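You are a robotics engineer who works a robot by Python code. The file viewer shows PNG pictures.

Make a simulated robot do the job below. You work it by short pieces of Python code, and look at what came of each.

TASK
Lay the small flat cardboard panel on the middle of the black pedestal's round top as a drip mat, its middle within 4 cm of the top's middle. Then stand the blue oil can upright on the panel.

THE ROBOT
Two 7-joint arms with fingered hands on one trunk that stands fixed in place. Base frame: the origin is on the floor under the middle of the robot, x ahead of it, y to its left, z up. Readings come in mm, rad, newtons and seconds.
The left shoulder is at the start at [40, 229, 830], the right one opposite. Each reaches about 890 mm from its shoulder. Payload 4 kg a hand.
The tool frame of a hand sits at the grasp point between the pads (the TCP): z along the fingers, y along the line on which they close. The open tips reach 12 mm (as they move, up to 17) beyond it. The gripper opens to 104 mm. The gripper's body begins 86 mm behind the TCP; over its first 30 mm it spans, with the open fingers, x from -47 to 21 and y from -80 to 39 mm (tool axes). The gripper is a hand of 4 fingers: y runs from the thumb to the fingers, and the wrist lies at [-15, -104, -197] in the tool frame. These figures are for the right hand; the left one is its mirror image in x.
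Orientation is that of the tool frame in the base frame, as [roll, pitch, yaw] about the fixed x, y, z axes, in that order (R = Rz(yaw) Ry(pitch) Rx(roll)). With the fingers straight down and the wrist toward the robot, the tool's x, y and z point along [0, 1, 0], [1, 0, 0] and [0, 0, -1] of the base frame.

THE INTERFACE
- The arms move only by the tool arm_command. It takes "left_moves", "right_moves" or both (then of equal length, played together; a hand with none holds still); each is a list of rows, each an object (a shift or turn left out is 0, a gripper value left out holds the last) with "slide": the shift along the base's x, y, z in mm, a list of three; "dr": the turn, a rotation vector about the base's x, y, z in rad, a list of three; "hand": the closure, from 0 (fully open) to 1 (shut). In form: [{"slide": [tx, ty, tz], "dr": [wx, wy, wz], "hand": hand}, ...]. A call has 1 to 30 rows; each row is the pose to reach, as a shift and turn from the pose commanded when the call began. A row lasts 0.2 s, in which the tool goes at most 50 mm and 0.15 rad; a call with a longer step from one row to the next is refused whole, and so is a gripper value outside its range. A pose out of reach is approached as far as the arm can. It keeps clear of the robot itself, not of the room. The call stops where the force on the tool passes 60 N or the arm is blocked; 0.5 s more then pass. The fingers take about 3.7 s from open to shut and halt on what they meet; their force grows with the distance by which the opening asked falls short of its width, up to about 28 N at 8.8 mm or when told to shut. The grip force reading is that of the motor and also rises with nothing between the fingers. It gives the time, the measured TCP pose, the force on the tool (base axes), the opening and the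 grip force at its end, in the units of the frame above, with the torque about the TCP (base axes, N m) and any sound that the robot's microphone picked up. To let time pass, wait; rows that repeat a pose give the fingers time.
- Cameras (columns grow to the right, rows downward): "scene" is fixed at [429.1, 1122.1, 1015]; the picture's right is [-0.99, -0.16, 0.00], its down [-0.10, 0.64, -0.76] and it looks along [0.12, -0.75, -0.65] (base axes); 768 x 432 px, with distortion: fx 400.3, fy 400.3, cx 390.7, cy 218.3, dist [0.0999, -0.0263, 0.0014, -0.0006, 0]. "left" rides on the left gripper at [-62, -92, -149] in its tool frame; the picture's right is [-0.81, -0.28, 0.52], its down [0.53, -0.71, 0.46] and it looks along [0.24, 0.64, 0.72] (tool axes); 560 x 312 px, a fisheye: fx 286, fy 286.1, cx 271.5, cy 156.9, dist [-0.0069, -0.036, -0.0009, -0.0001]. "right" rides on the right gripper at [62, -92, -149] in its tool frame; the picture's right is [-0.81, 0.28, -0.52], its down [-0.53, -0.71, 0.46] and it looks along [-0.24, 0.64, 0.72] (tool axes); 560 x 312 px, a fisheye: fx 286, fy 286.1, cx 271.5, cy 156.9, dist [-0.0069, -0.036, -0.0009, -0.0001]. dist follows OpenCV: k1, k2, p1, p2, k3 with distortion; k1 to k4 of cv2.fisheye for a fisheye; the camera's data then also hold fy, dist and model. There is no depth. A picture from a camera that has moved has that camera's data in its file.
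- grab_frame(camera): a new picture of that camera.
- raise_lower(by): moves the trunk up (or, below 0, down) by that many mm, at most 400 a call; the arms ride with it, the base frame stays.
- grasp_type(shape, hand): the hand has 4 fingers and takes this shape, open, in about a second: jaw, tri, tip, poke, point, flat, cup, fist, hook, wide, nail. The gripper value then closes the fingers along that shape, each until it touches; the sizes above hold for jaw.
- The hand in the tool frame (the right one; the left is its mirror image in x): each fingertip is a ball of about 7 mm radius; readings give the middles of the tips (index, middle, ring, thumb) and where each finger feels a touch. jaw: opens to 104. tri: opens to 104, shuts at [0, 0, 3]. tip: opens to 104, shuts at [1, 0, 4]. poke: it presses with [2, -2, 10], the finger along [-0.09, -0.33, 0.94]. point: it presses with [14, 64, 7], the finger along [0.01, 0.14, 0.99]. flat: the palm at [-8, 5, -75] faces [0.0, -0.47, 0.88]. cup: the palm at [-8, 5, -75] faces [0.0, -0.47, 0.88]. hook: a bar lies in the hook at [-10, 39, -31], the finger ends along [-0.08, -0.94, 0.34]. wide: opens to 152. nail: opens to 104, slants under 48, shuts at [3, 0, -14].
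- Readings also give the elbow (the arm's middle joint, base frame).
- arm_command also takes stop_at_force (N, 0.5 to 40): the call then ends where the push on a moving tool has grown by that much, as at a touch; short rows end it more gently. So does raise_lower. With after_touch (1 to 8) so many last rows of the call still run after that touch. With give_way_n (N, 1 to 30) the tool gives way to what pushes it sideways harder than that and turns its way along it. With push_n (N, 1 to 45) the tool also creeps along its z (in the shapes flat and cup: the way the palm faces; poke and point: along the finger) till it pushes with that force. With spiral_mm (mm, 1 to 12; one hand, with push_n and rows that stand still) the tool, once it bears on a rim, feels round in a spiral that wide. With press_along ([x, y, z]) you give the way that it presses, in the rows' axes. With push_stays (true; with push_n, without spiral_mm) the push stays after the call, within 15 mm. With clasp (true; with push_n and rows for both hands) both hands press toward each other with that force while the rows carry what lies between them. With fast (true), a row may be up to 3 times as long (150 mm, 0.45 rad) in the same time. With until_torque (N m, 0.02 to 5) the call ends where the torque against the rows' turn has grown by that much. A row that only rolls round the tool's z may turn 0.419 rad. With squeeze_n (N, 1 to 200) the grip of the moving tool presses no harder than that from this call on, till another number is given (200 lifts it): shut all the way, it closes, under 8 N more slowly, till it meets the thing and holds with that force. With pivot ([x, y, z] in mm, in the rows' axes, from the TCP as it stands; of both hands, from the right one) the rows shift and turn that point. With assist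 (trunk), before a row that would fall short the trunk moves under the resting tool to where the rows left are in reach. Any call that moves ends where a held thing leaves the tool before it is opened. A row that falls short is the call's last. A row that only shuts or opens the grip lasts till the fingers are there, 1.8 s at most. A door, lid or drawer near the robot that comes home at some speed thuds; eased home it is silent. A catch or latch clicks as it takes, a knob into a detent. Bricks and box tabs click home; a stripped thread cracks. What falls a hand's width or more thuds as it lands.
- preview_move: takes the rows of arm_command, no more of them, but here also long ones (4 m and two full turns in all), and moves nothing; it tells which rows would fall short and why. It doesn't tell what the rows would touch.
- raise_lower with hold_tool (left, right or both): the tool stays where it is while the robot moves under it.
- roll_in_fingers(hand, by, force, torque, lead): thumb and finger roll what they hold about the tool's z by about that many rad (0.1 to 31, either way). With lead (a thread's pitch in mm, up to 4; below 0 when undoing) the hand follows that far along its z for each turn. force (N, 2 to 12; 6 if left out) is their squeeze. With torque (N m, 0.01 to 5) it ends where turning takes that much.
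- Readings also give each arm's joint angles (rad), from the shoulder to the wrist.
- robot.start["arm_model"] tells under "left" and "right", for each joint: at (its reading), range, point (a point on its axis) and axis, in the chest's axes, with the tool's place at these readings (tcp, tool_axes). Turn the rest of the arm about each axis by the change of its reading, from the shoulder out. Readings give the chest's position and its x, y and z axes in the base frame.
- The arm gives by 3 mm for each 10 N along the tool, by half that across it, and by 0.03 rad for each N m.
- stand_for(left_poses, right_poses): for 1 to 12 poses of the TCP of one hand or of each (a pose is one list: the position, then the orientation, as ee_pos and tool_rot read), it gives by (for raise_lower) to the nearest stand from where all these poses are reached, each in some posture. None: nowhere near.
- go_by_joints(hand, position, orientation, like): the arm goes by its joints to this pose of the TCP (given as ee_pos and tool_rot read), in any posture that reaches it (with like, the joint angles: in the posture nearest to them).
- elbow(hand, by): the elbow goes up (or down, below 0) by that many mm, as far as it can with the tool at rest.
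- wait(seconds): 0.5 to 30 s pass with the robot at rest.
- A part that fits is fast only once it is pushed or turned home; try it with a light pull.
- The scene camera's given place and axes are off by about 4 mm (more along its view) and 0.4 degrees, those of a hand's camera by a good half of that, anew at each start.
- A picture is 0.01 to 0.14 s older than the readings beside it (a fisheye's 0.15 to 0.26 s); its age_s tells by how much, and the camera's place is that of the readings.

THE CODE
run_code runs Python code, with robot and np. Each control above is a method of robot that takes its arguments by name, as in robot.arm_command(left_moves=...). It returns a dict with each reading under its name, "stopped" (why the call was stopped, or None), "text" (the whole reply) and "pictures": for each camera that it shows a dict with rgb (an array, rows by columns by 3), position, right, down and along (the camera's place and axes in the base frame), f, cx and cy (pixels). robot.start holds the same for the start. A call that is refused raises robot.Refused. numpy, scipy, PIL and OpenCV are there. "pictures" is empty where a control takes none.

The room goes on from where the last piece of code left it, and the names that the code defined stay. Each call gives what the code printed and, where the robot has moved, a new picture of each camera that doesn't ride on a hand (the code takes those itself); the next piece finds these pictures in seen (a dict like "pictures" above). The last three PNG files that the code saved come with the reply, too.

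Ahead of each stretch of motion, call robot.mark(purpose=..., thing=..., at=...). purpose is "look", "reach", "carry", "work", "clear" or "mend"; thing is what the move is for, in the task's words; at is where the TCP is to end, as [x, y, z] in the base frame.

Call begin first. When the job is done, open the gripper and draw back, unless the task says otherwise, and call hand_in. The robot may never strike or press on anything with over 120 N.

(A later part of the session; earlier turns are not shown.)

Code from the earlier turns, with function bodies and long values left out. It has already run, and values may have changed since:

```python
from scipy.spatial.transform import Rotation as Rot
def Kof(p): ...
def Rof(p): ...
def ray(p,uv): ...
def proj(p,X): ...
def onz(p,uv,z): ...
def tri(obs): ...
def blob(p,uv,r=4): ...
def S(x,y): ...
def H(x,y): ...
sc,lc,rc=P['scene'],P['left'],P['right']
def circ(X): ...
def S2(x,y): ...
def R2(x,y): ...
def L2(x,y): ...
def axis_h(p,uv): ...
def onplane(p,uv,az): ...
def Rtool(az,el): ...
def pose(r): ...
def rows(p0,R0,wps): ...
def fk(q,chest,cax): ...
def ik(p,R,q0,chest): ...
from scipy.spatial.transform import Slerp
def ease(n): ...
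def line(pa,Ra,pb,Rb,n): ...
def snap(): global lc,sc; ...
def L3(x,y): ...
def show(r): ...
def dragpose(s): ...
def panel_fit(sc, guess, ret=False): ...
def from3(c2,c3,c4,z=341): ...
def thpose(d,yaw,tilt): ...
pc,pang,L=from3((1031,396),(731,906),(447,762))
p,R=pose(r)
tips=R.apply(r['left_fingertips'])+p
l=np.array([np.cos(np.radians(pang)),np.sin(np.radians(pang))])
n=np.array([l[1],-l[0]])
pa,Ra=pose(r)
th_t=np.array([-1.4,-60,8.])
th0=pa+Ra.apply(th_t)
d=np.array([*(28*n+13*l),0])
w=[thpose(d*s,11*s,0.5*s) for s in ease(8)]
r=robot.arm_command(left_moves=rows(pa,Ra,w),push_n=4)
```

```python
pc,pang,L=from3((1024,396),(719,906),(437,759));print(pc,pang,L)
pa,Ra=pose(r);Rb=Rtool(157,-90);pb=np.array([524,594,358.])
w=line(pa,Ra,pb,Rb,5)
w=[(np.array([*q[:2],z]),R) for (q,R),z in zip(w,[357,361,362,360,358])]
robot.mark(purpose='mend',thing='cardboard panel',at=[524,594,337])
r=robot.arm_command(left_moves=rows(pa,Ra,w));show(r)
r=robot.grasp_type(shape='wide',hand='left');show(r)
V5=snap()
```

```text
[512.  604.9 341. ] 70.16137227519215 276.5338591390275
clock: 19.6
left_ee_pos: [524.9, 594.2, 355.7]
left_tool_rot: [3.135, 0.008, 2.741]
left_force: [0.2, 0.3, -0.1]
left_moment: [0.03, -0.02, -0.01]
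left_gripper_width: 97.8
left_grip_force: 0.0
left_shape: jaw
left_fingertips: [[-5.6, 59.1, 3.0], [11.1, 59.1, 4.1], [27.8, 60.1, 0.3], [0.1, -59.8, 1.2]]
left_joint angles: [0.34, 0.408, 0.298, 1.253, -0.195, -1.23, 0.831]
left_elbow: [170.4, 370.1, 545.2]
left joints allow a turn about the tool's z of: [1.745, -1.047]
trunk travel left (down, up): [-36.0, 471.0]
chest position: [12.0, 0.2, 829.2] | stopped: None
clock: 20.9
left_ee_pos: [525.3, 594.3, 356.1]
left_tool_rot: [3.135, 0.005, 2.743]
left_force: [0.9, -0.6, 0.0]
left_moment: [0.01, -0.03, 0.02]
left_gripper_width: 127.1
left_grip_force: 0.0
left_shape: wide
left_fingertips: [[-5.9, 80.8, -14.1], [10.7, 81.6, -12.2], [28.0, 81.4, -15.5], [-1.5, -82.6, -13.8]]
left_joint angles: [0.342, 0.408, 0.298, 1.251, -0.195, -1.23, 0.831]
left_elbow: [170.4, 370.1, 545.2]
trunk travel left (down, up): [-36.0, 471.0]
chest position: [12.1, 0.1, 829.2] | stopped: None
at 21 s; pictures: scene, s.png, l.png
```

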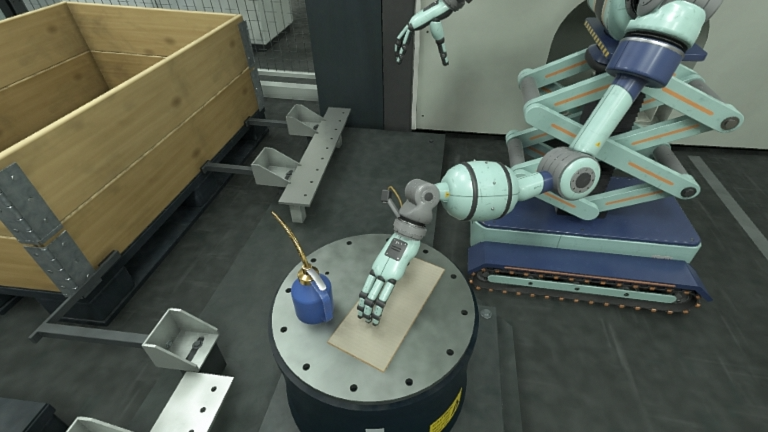

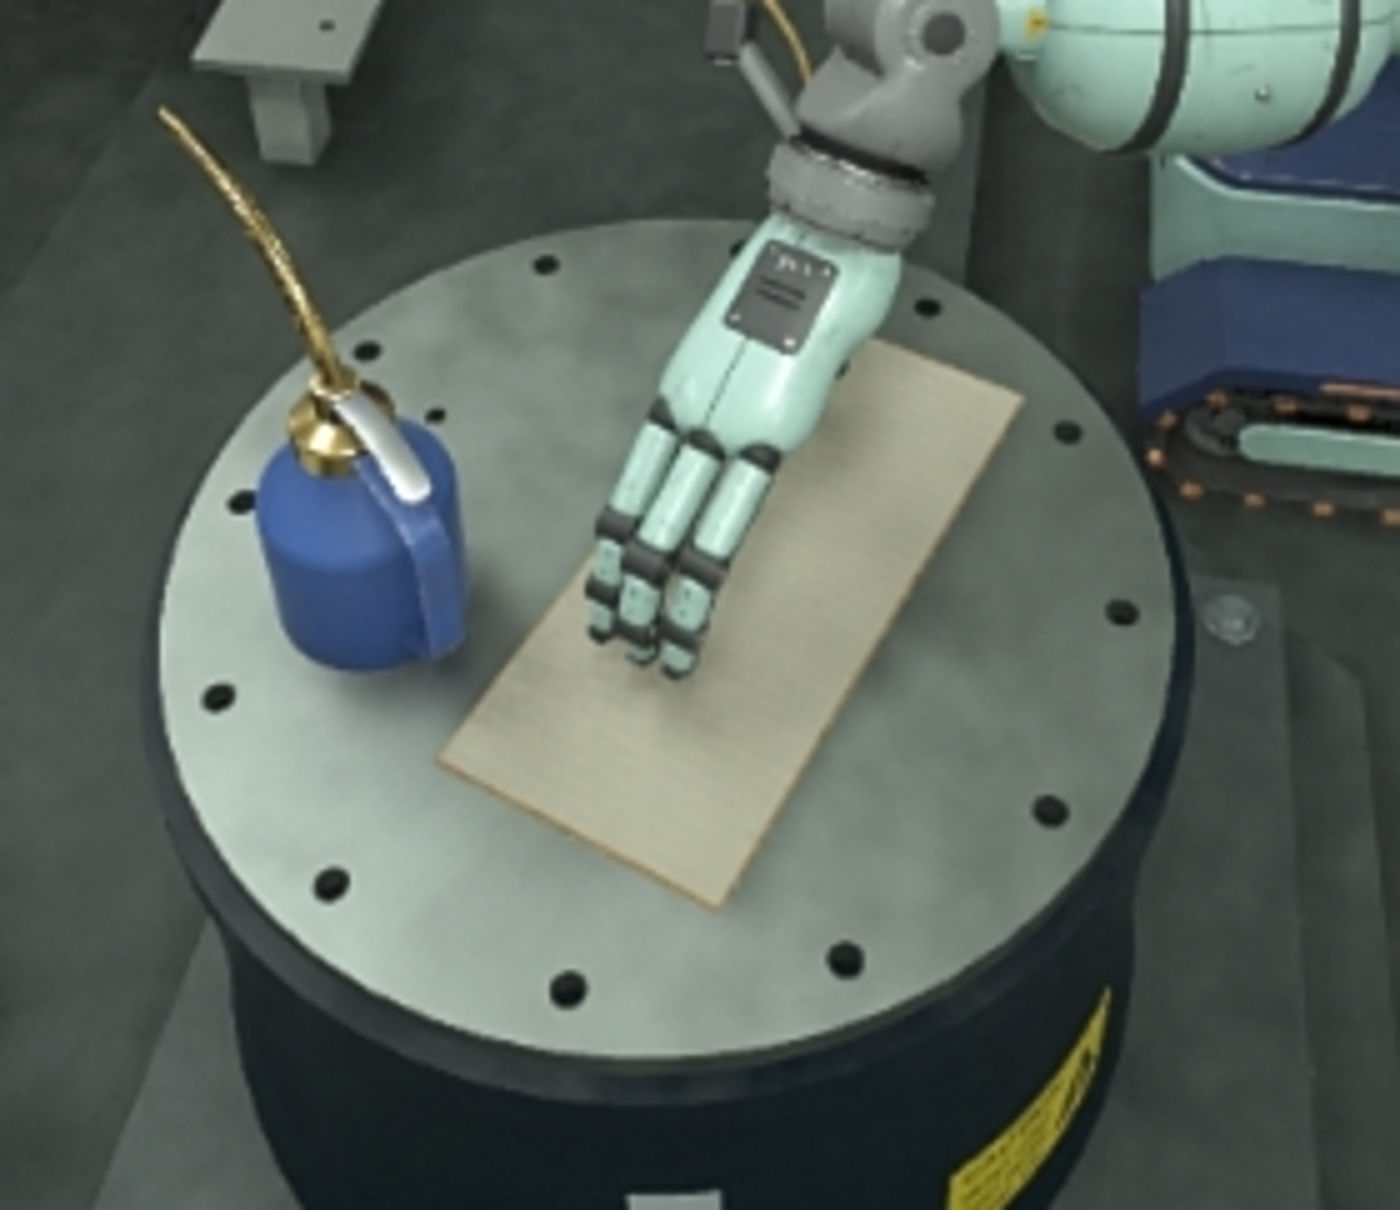

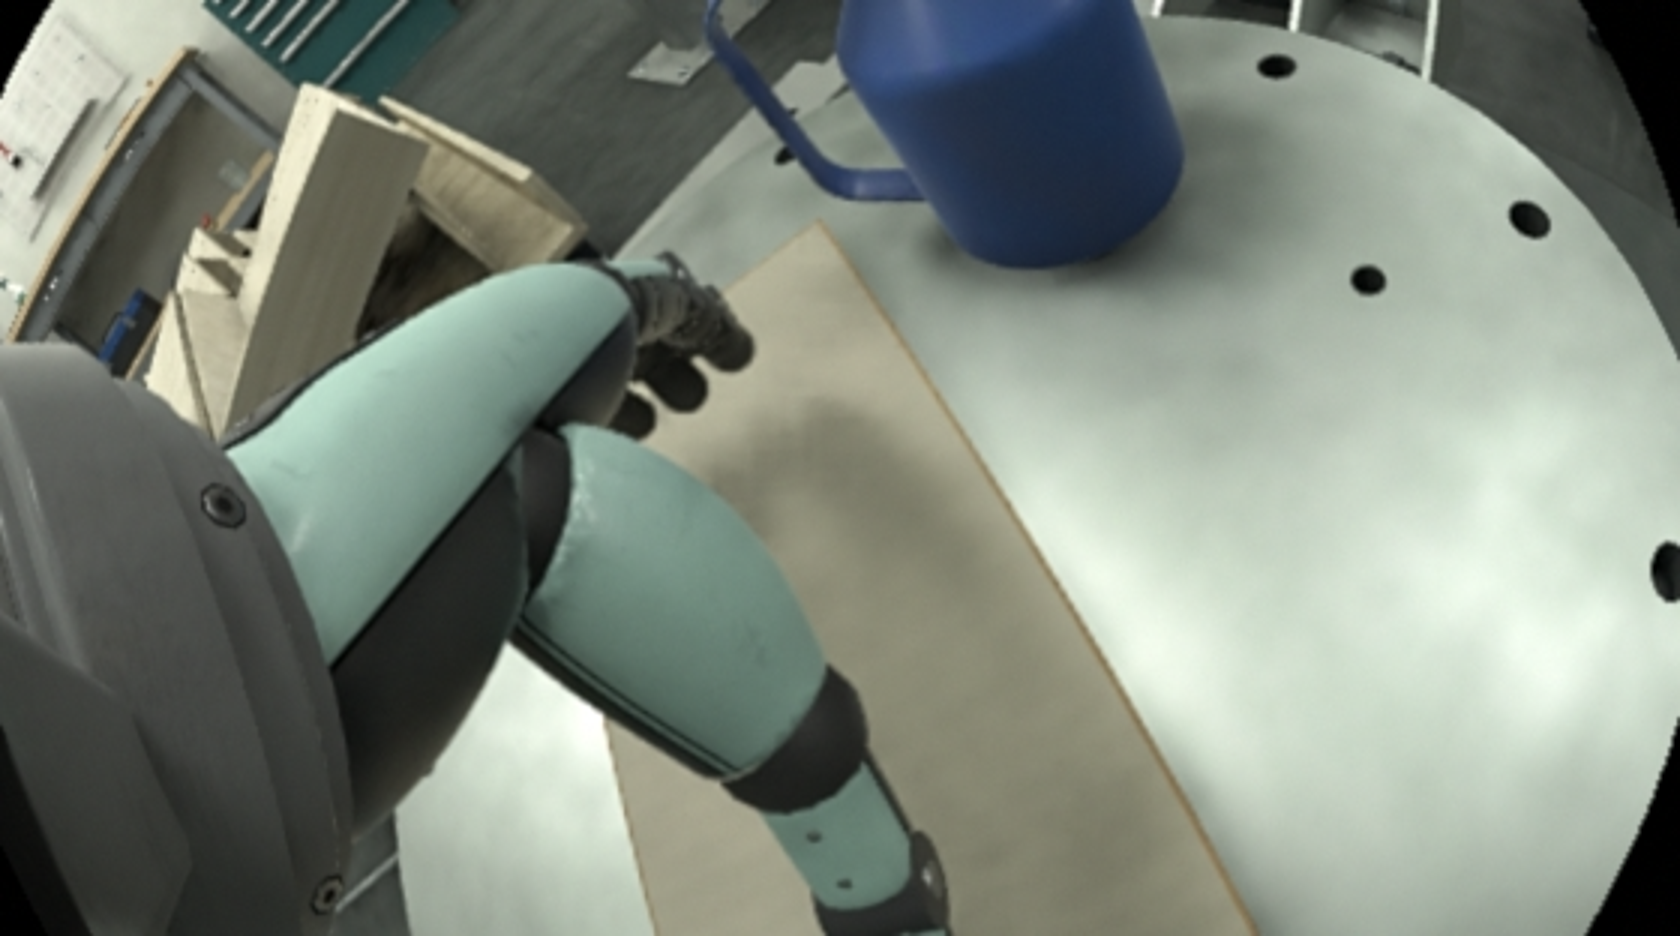

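```python
r=robot.arm_command(left_moves=[dict(slide=[0,0,-z]) for z in [5,10,15,18,20,21.5,23,24.5,26]],stop_at_force=3);show(r)
```

```text
clock: 23.6
left_ee_pos: [524.8, 594.2, 333.6]
left_tool_rot: [3.133, 0.005, 2.743]
left_force: [0.8, 0.3, 0.9]
left_moment: [0.09, -0.02, 0.03]
left_gripper_width: 151.4
left_grip_force: 0.0
left_shape: wide
left_fingertips: [[-6.1, 82.5, -13.7], [11.0, 84.2, -12.0], [28.1, 83.5, -16.9], [-0.3, -83.9, -15.1]]
left_touch: [-, [11.4, 88.5, -6.0], -, -]
left_joint angles: [0.346, 0.4, 0.291, 1.18, -0.211, -1.162, 0.855]
left_elbow: [173.7, 373.0, 546.4]
left joints allow a turn about the tool's z of: [1.745, -0.873]
trunk travel left (down, up): [-36.0, 471.0]
chest position: [12.0, 0.1, 829.2]
stopped in row 9 (left hand): the force on the tool changed by as much as was asked; the commanded pose now lies on the row's line, as far along as the tool got | stopped: stopped in row 9 (left hand): the force on the tool changed by as much as was asked; the commanded pose now lies on the row's line, as far along as the tool got
at 24 s; pictures: scene
```

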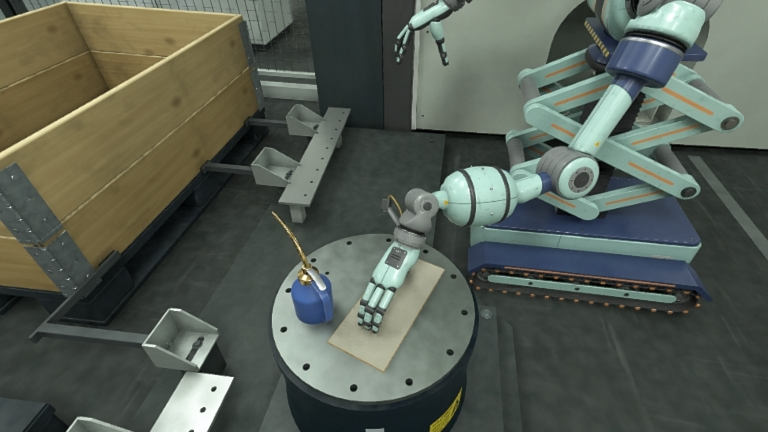

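```python
pa,Ra=pose(r);d=np.array([*(25.5*n+12*l),0])
Rt=lambda t:Ra*Rot.from_rotvec([-np.radians(t),0,0])
w=[(pa,Rt(1.5)),(pa,Rt(3))]+[(pa+d*s,Rt(3)) for s in ease(8)]
robot.mark(purpose='carry',thing='cardboard panel',at=[float(v) for v in w[-1][0]])
r=robot.arm_command(left_moves=rows(pa,Ra,w),push_n=3.5);show(r)
V6=snap()
```

```text
clock: 25.9
left_ee_pos: [552.1, 594.5, 335.7]
left_tool_rot: [3.093, 0.006, 2.736]
left_force: [-1.8, -1.1, 3.7]
left_moment: [-0.26, 0.12, -0.08]
left_gripper_width: 151.4
left_grip_force: 0.1
left_shape: wide
left_fingertips: [[-6.1, 82.5, -13.7], [10.7, 83.1, -13.2], [28.1, 83.5, -16.9], [-1.4, -84.9, -15.4]]
left_touch: [-, -, -, [-0.6, -83.6, -8.5]]
left_joint angles: [0.429, 0.394, 0.255, 1.068, -0.276, -1.103, 0.894]
left_elbow: [195.5, 369.2, 554.6]
left joints allow a turn about the tool's z of: [1.571, -0.698]
trunk travel left (down, up): [-36.0, 471.0]
chest position: [11.8, -0.1, 829.2] | stopped: None
at 26 s; pictures: scene, s.png, l.png
```

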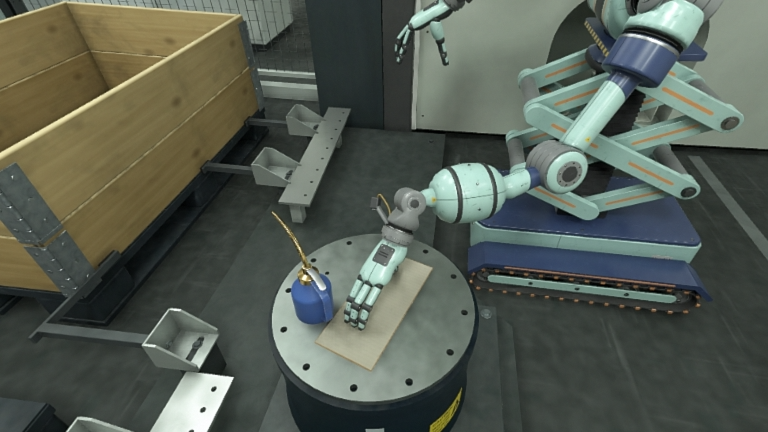

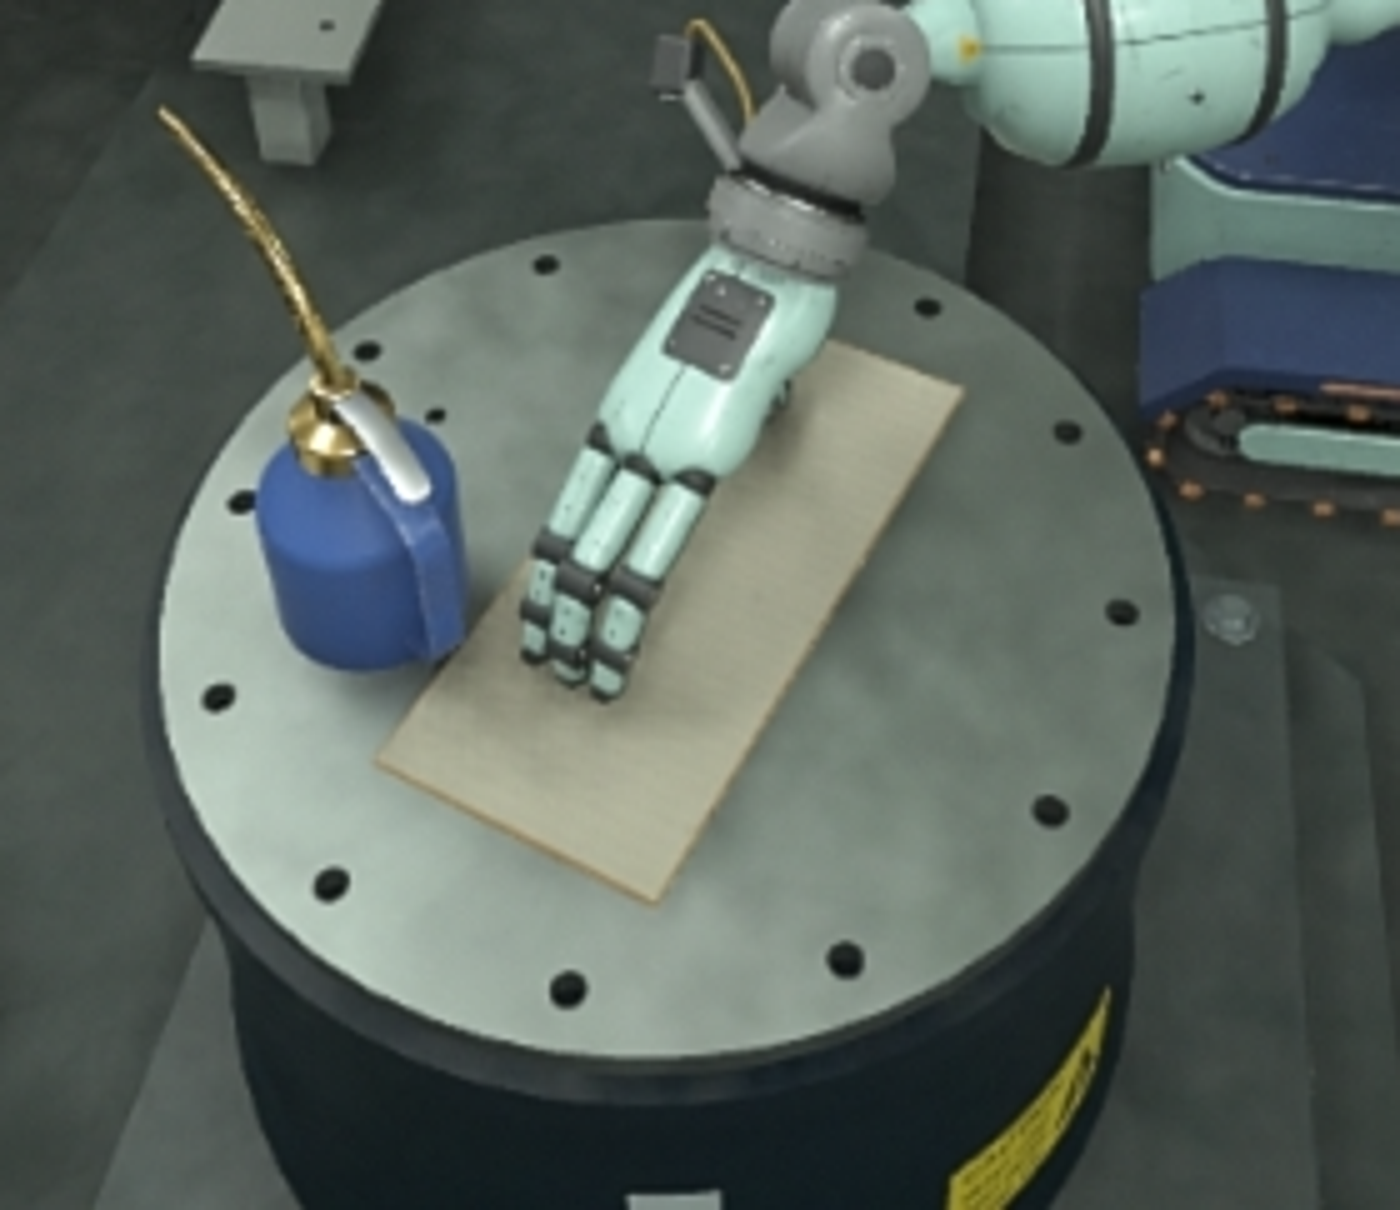

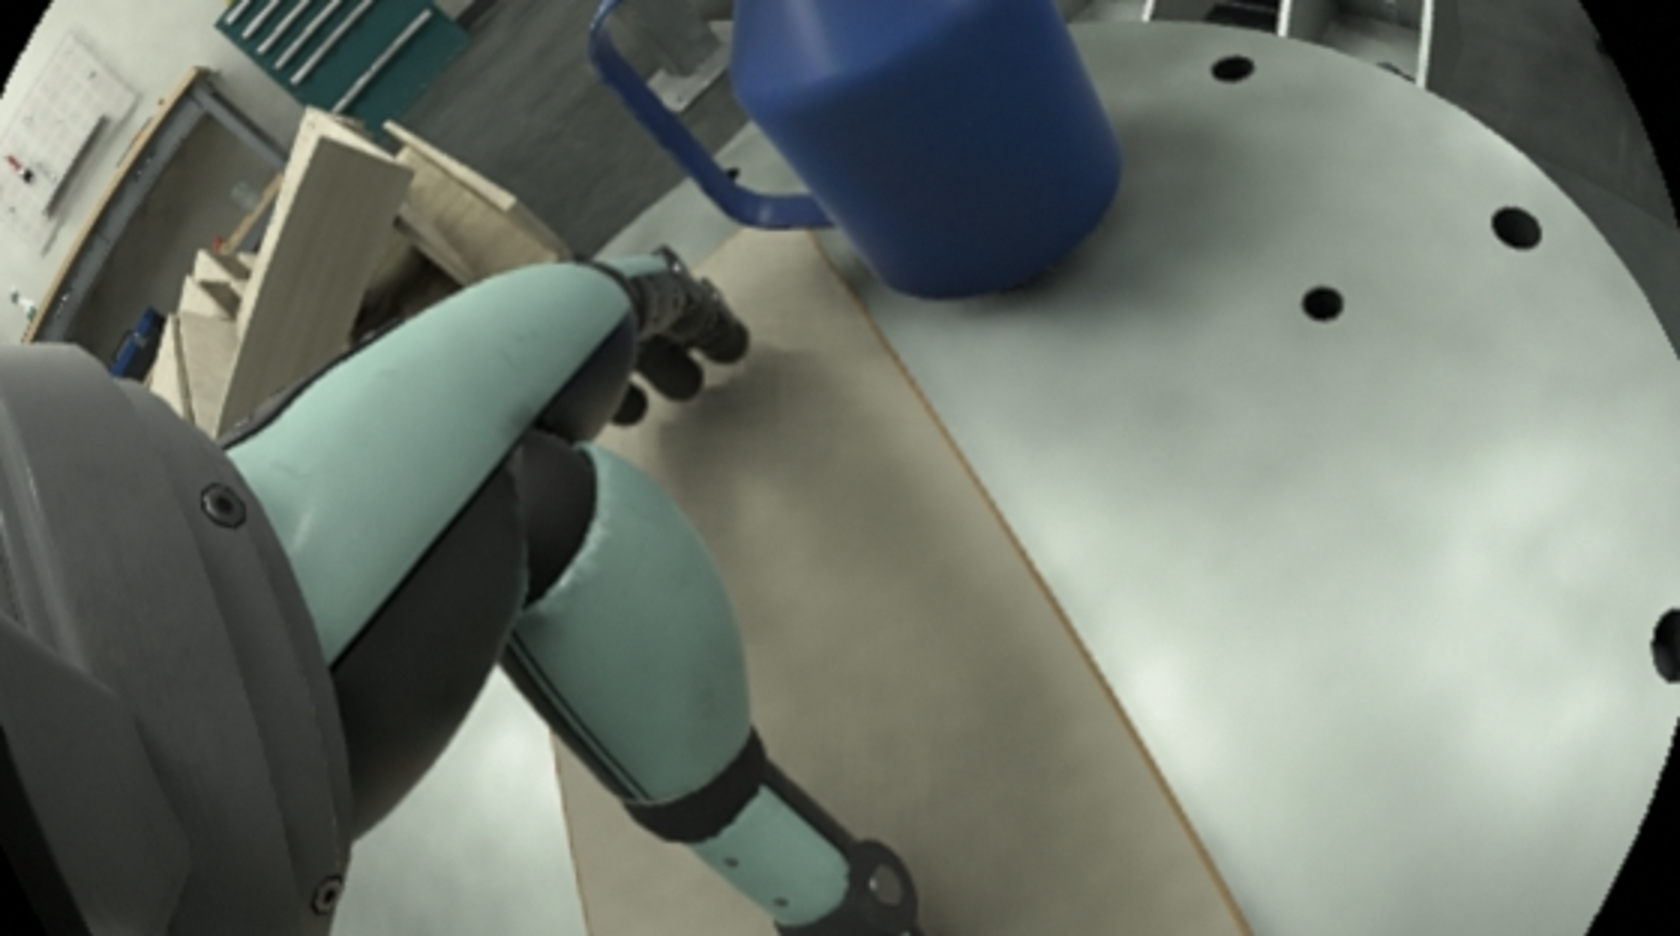

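```python
pc,pang,L=from3((966,387),(655,902),(374,762));print(pc,pang,L,'off',np.linalg.norm(pc[:2]-[548.1,604.8]))
b=np.array([onz(lc,L3(*q),338) for q in [(895,290),(935,299),(990,294),(1040,272),(1095,228),(1121,175)]]);print(circ(b),onz(lc,L3(1322,303),338))
cc=np.array([665,643.5])
def seg(a,b,r,n=6): return [(*(np.array(a)+(np.array(b,float)-a)*t),r) for t in np.linspace(0,1,n)]
def handpts(o): # o: 1 = wide open, 0 = jaw open
    H_=[]
    for xk,xt in [(-12,-6),(12,11),(35,28)]:
        k=[xk,30,-78];pip=[(xk+xt)/2,60+10*o,-45-10*o];H_+=seg(k,pip,11)+seg(pip,[xt,59+24*o,3-17*o],9)
        H_+=seg([xk*.8,-55,-130],k,16)
    m=[-2,-48-14*o,-42-8*o];H_+=seg([-8,-35,-105],m,16)+seg(m,[0,-59-25*o,3-18*o],10)
    H_+=[(15,-104,-197,48),(15,-70,-150,38),(-62,-92,-149,25)]
    return np.array(H_)
u=np.array([np.cos(np.radians(134)),np.sin(np.radians(134))])
def cp(rr,h): return [*(cc+rr*u),338+h]
OB=[];pl=[(38,14),(57,23),(64,32),(65,88),(56,101),(20,103)]
for a,b_ in zip(pl,pl[1:]): OB+=seg(cp(*a),cp(*b_),8)
OB+=seg(cp(10,122),cp(60,117),8)+seg(cp(0,75),cp(0,100),22)
pl=[(0,110),(-15,140),(-48,160),(-100,166),(-160,150)]
for a,b_ in zip(pl,pl[1:]): OB+=seg(cp(*a),cp(*b_),6)
OB=np.array(OB)
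def clear(p,R,o,shift=np.zeros(3)):
    Hh=handpts(o);X=R.apply(Hh[:,:3])+p;Y=X-shift
    d1=(np.linalg.norm(Y[:,None]-OB[None,:,:3],axis=2)-Hh[:,3,None]-OB[None,:,3]).min()
    d2=(np.hypot(np.clip(np.linalg.norm(Y[:,:2]-cc,axis=1)-38,0,None),np.clip(Y[:,2]-406,0,None))-Hh[:,3]).min()
    return np.array([d1,d2,(X[:,2]-Hh[:,3]).min()-342])
def bez(Ps,t):
    Ps=[np.array(q,float) for q in Ps]
    while len(Ps)>1: Ps=[a+(b-a)*t for a,b in zip(Ps,Ps[1:])]
    return Ps[0]
pa,Ra=pose(r);Rg=Rtool(78,-35);pg=np.array([665,643,375.]);ah=np.array([np.cos(np.radians(78)),np.sin(np.radians(78)),0])
pre=pg-55*ah+[0,0,12]
sl=Slerp([0,1],Rot.concatenate([Ra,Rg]))
W=[(pa+[0,0,6],Ra)]+[(bez([pa+[0,0,12],pa+[0,-50,50],pre-75*ah+[-15,0,10],pre],s),sl(min(1,s*1.08))) for s in ease(16)]
hv=[0]+[0.3*float(s) for s in ease(16)]
for i,((p,R),h) in enumerate(zip(W,hv)):
    pp,Rp=W[i-1] if i else (pa,Ra)
    print(p,clear(p,R,1-h/0.3),round(np.linalg.norm(p-pp)),round((R*Rp.inv()).magnitude(),3))
print(clear(pg,Rg,0))
print(robot.preview_move(left_moves=rows(pa,Ra,W+[(pg,Rg)]))['text'])
```

```text
[536.6 606.7 341. ] 71.05554881351944 278.505113222317 off 11.66390625034899
(array([667.7, 647.8,  38.5]), array([ 0.1, -0.3,  0.3, -0.1,  0. , -0. ])) [669.2 547.3 338. ]
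[552.1 594.5 341.7] [21.7 30.   0.6] 6 0.0
[552.1 593.1 348.8] [21.3 28.7  7. ] 7 0.017
[552.4 588.9 351.9] [23.8 25.5  8.1] 5 0.05
[553.5 582.4 356.7] [30.3 18.9  9.9] 8 0.081
[556.3 574.2 362.7] [32.  11.9 12.2] 11 0.108
[561.4 565.2 369.1] [28.3  8.  14.9] 12 0.132
[569.1 556.7 375.4] [27.7 10.5 18. ] 13 0.151
[579.3 549.8 381. ] [24.3  9.7 21.2] 14 0.164
[591.4 545.6 385.3] [25.2 12.7 24.5] 14 0.17
[604.3 544.9 388.4] [31.6 19.2 27.6] 13 0.17
[617.  548.1 390. ] [38.9 25.7 30.5] 13 0.164
[628.4 554.5 390.5] [44.3 30.1 32.8] 13 0.151
[637.9 563.3 390. ] [47.  31.9 34.6] 13 0.132
[645.  572.8 389.1] [47.3 31.7 32.7] 12 0.108
[649.9 581.3 388. ] [43.2 27.3 30.8] 10 0.018
[652.7 587.1 387.3] [40.  23.9 29.7] 7 0.0
[653.6 589.2 387. ] [38.9 22.8 29.4] 2 0.0
[16.   5.9 17.4]
every row is in reach
left fingertips at the last pose, as now bent (base frame): [[744.0, 612.0, 378.0], [746.0, 623.0, 391.0], [747.0, 629.0, 407.0], [581.0, 650.0, 381.0]]
at 26 s; pictures: scene
```

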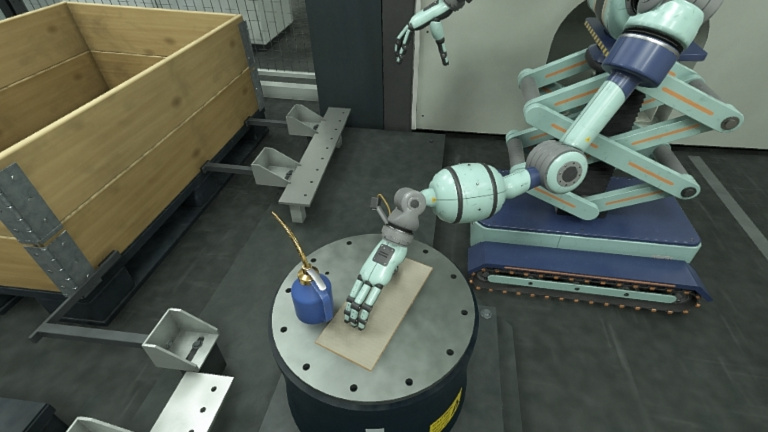

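```python
N=19
W=[(pa+[0,0,6],Ra)]+[(bez([pa+[0,0,13],pa+[-12,-90,50],pre-75*ah+[-20,0,10],pre],s),sl(min(1,s))) for s in ease(N)]
hv=[0]+[0.27*float(s) for s in ease(N)]
cl=np.array([clear(p,R,1-h/0.3) for (p,R),h in zip(W,hv)]);print(cl[:,:2].min(0),max((W[i+1][1]*W[i][1].inv()).magnitude() for i in range(N)))
assert cl[:,:2].min()>15
rw=rows(pa,Ra,W)
for x,h in zip(rw,hv): x['hand']=h
robot.mark(purpose='reach',thing='blue oil can',at=[float(v) for v in pg])
r=robot.arm_command(left_moves=rw);show(r)
V7=snap()
```

```text
[21.7 19.6] 0.1333412342367356
clock: 30.4
left_ee_pos: [654.8, 591.4, 386.7]
left_tool_rot: [3.122, -0.962, 1.37]
left_force: [0.3, 0.0, 0.6]
left_moment: [0.01, 0.03, 0.04]
left_gripper_width: 112.6
left_grip_force: 0.0
left_shape: wide
left_fingertips: [[-6.3, 61.4, 1.0], [11.3, 62.5, 1.2], [27.2, 63.1, -1.3], [-0.5, -61.1, 0.1]]
left_joint angles: [0.522, 0.621, -0.387, 0.967, -0.258, -0.567, 0.0]
left_elbow: [208.9, 419.3, 593.1]
left joints allow a turn about the tool's z of: [1.047, -0.873]
trunk travel left (down, up): [-36.0, 471.0]
chest position: [12.0, 0.2, 829.2] | stopped: None
at 30 s; pictures: scene, s.png, l.png
```

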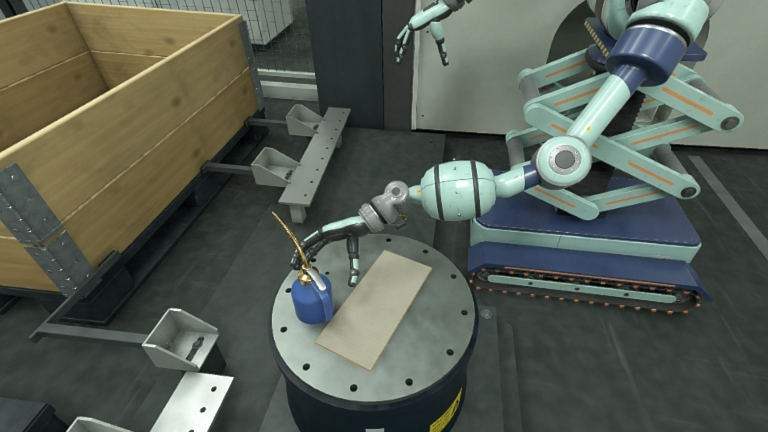

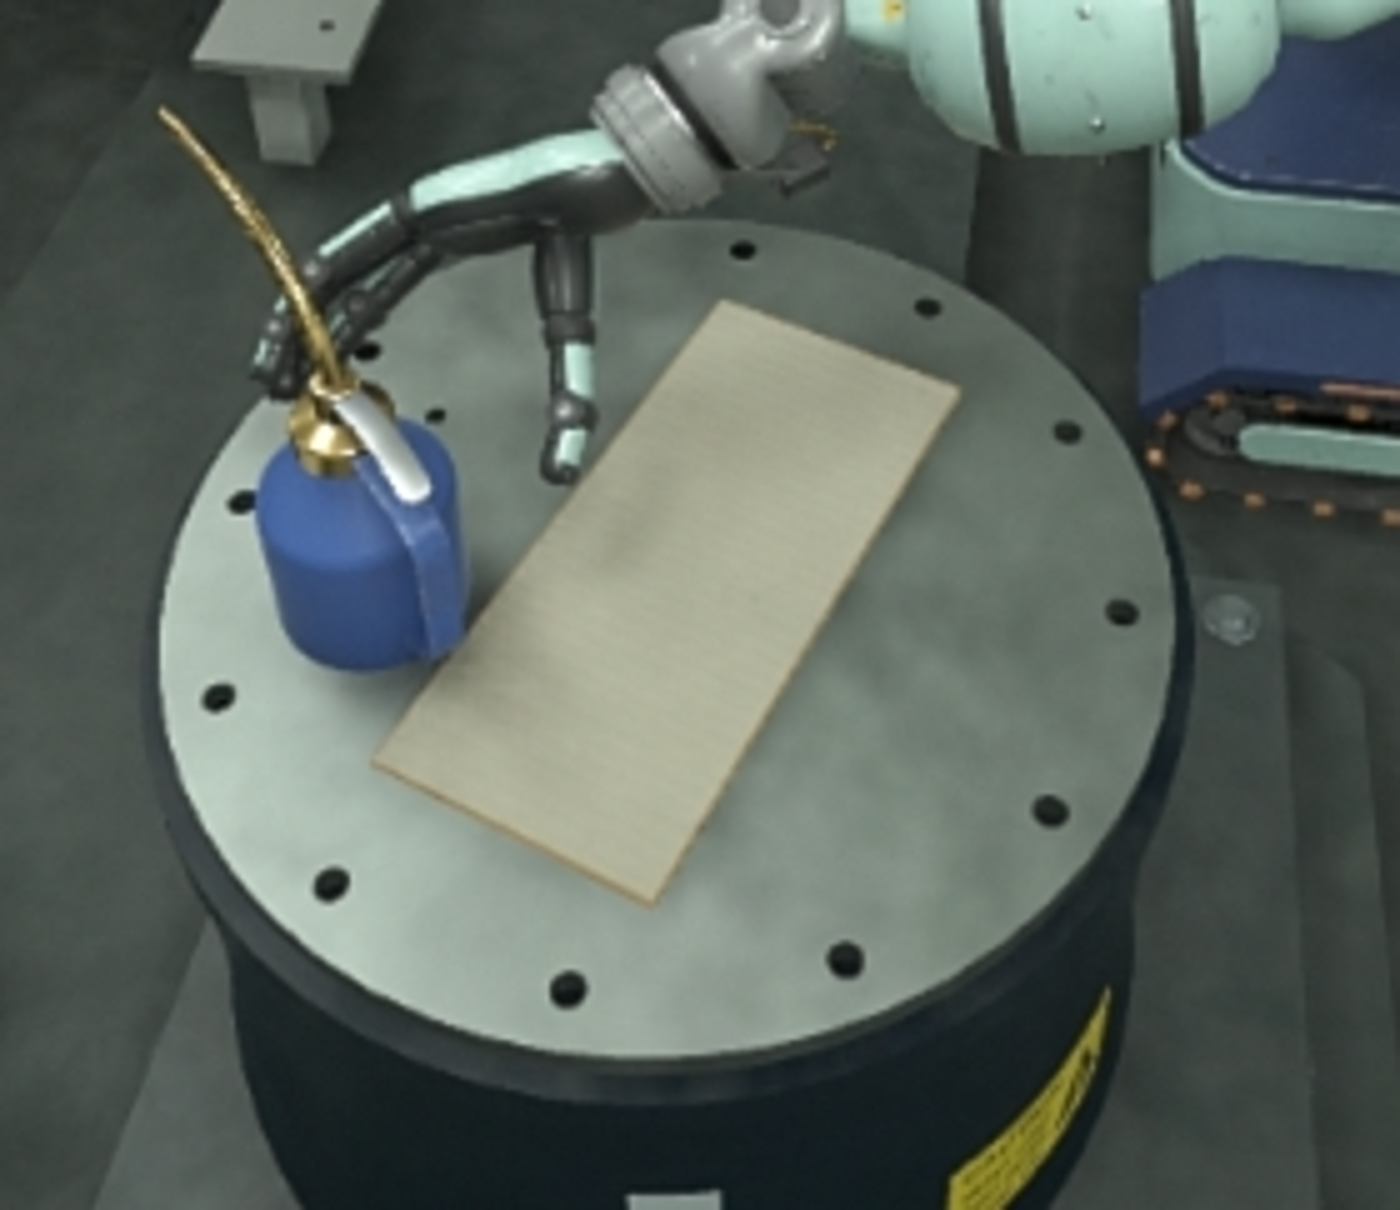

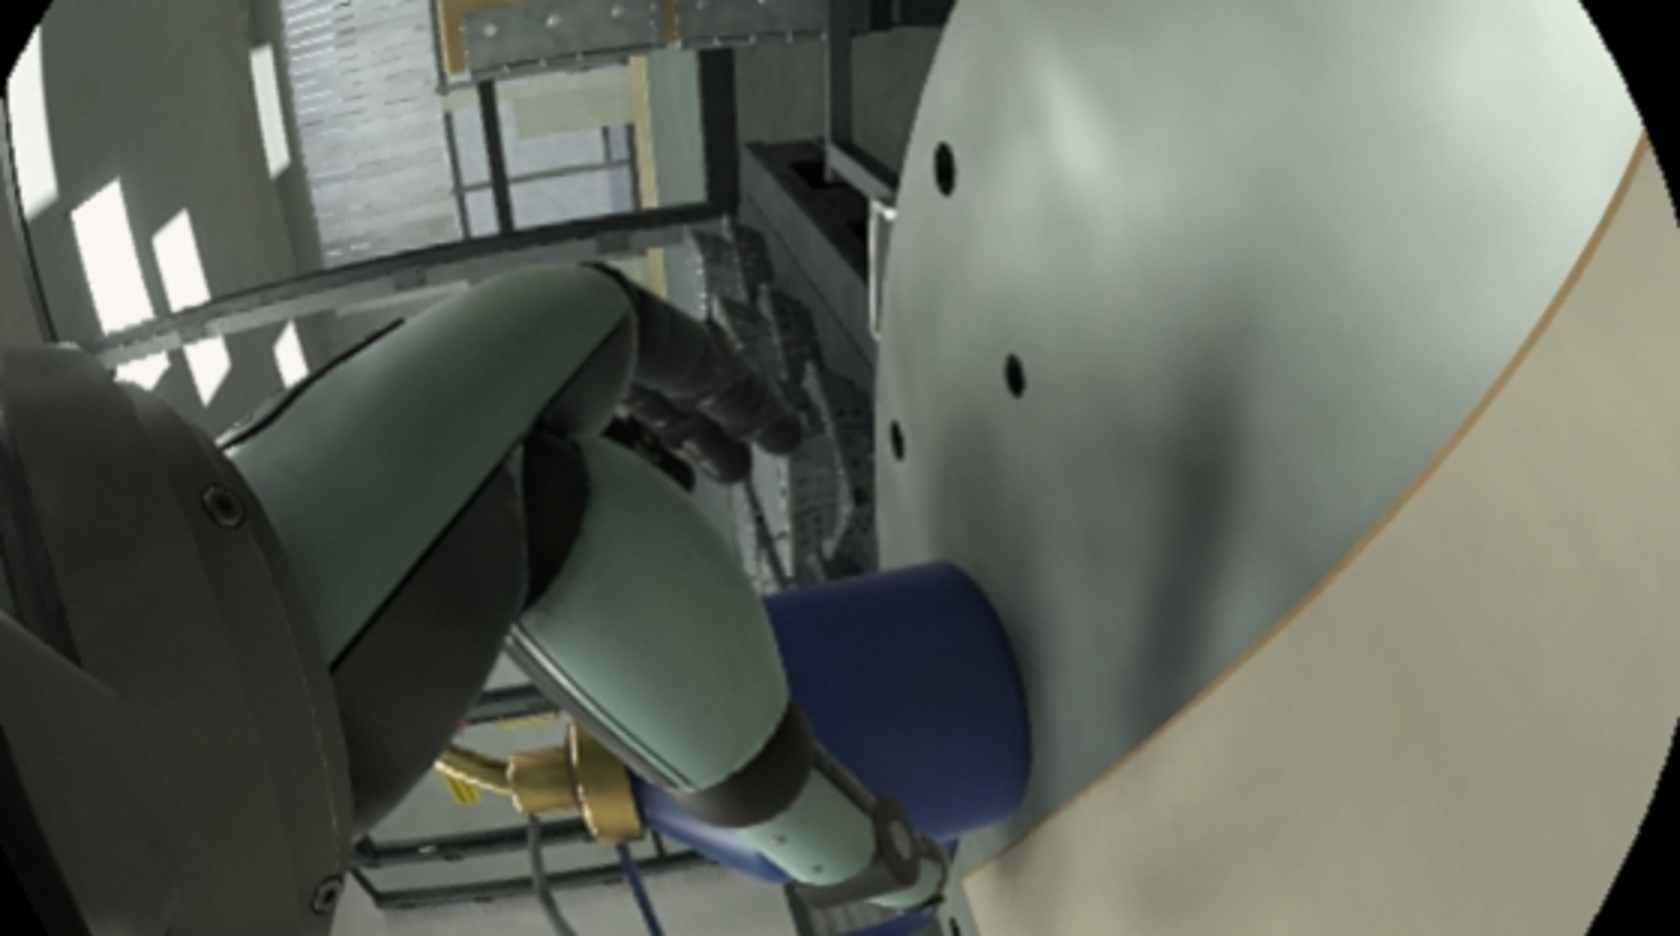

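```python
X,e=tri([(sc,S2(450,650)),(lc,L3(513,786))]);print('spout base',X,e)
o,d1=ray(lc,L3(900,569));o,d2=ray(lc,L3(975,830))
a1,a2=np.arctan2(d1[1],d1[0]),np.arctan2(d2[1],d2[0]);D=np.linalg.norm(cc-o[:2]);am=(a1+a2)/2
print(o,'centre',o[:2]+D*np.array([np.cos(am),np.sin(am)]),'radius',D*np.sin(abs(a1-a2)/2))
print('shoulder',axis_h(lc,L3(775,882)))
p,R=pose(r);tips=R.apply(r['left_fingertips'])+p;print(tips,(proj(sc,tips)-[240,190]+.5)*5-.5)
C=np.array([onz(sc,S(*h),341) for h in [(724,298),(963,386),(653,902),(372,761)]]);pc=C.mean(0);print(C,pc)
```

```text
spout base [664.9 642.7 466. ] [2.9, 2.9]
[529.5 457.8 420.4] centre [666.8 642.2] radius 37.92578035583983
shoulder [633.6 659.7 406. ]
[[714.2 575.5 381.6]
 [717.3 585.2 396. ]
 [719.3 592.  410.5]
 [595.1 604.3 385.5]] [[297.  385. ]
 [276.8 377.9]
 [261.1 365.2]
 [554.7 463.9]]
[[551.5 455.6 341. ]
 [434.9 493.8 341. ]
 [524.6 757.7 341. ]
 [640.5 718.9 341. ]] [537.9 606.5 341. ]
at 30 s; pictures: none, as the robot has not moved
```

```python
pa,Ra=pose(r);pg=np.array([665.1,640.8,374.])
robot.mark(purpose='reach',thing='blue oil can',at=[float(v) for v in pg])
rw=rows(pa,Ra,line(pa,Ra,pg,Rg,7))
for x,h in zip(rw,np.linspace(0.27,0.34,7)): x['hand']=float(h)
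r=robot.arm_command(left_moves=rw);show(r)
if r['stopped'] is None and 'left_touch' not in r and np.linalg.norm(pose(r)[0]-pg)<4:
    r=robot.arm_command(left_moves=[dict(hand=1.0)],squeeze_n=18);show(r)
V8=snap()
```

```text
clock: 32.2
left_ee_pos: [663.8, 639.1, 372.3]
left_tool_rot: [3.141, -0.959, 1.363]
left_force: [0.6, -0.5, -0.7]
left_moment: [-0.01, 0.0, 0.01]
left_gripper_width: 100.3
left_grip_force: 0.0
left_shape: wide
left_fingertips: [[-6.2, 53.1, 5.6], [11.3, 57.4, 3.6], [26.7, 57.6, 1.0], [-0.2, -57.7, 1.8]]
left_joint angles: [0.679, 0.59, -0.407, 0.614, -0.272, -0.351, -0.021]
left_elbow: [249.1, 410.0, 622.9]
left joints allow a turn about the tool's z of: [0.0, 0.0]
trunk travel left (down, up): [-36.0, 471.0]
chest position: [12.2, 0.1, 829.2] | stopped: None
clock: 34.1
left_ee_pos: [664.0, 639.1, 372.5]
left_tool_rot: [-3.14, -0.957, 1.359]
left_force: [-0.9, 0.1, 1.1]
left_mean force: [0.07, 0.0, 0.02]
left_moment: [-0.05, 0.11, -0.01]
left_gripper_width: 75.7
left_grip_force: 18.2
left_shape: wide
left_fingertips: [[-6.2, 47.8, 6.4], [12.5, 45.7, 3.6], [27.2, 45.4, -0.1], [-0.3, -39.1, 3.3]]
left_touch: [[-5.4, 41.5, 0.4], [11.3, 41.9, 2.5], [27.3, 39.9, -0.9], [-0.5, -34.3, 2.6]]
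left_joint angles: [0.681, 0.592, -0.41, 0.614, -0.265, -0.351, -0.026]
left_elbow: [249.1, 410.0, 622.9]
left joints allow a turn about the tool's z of: [0.0, 0.0]
trunk travel left (down, up): [-36.0, 471.0]
chest position: [12.2, 0.1, 829.2] | stopped: None
at 34 s; pictures: scene, s.png, l.png
```

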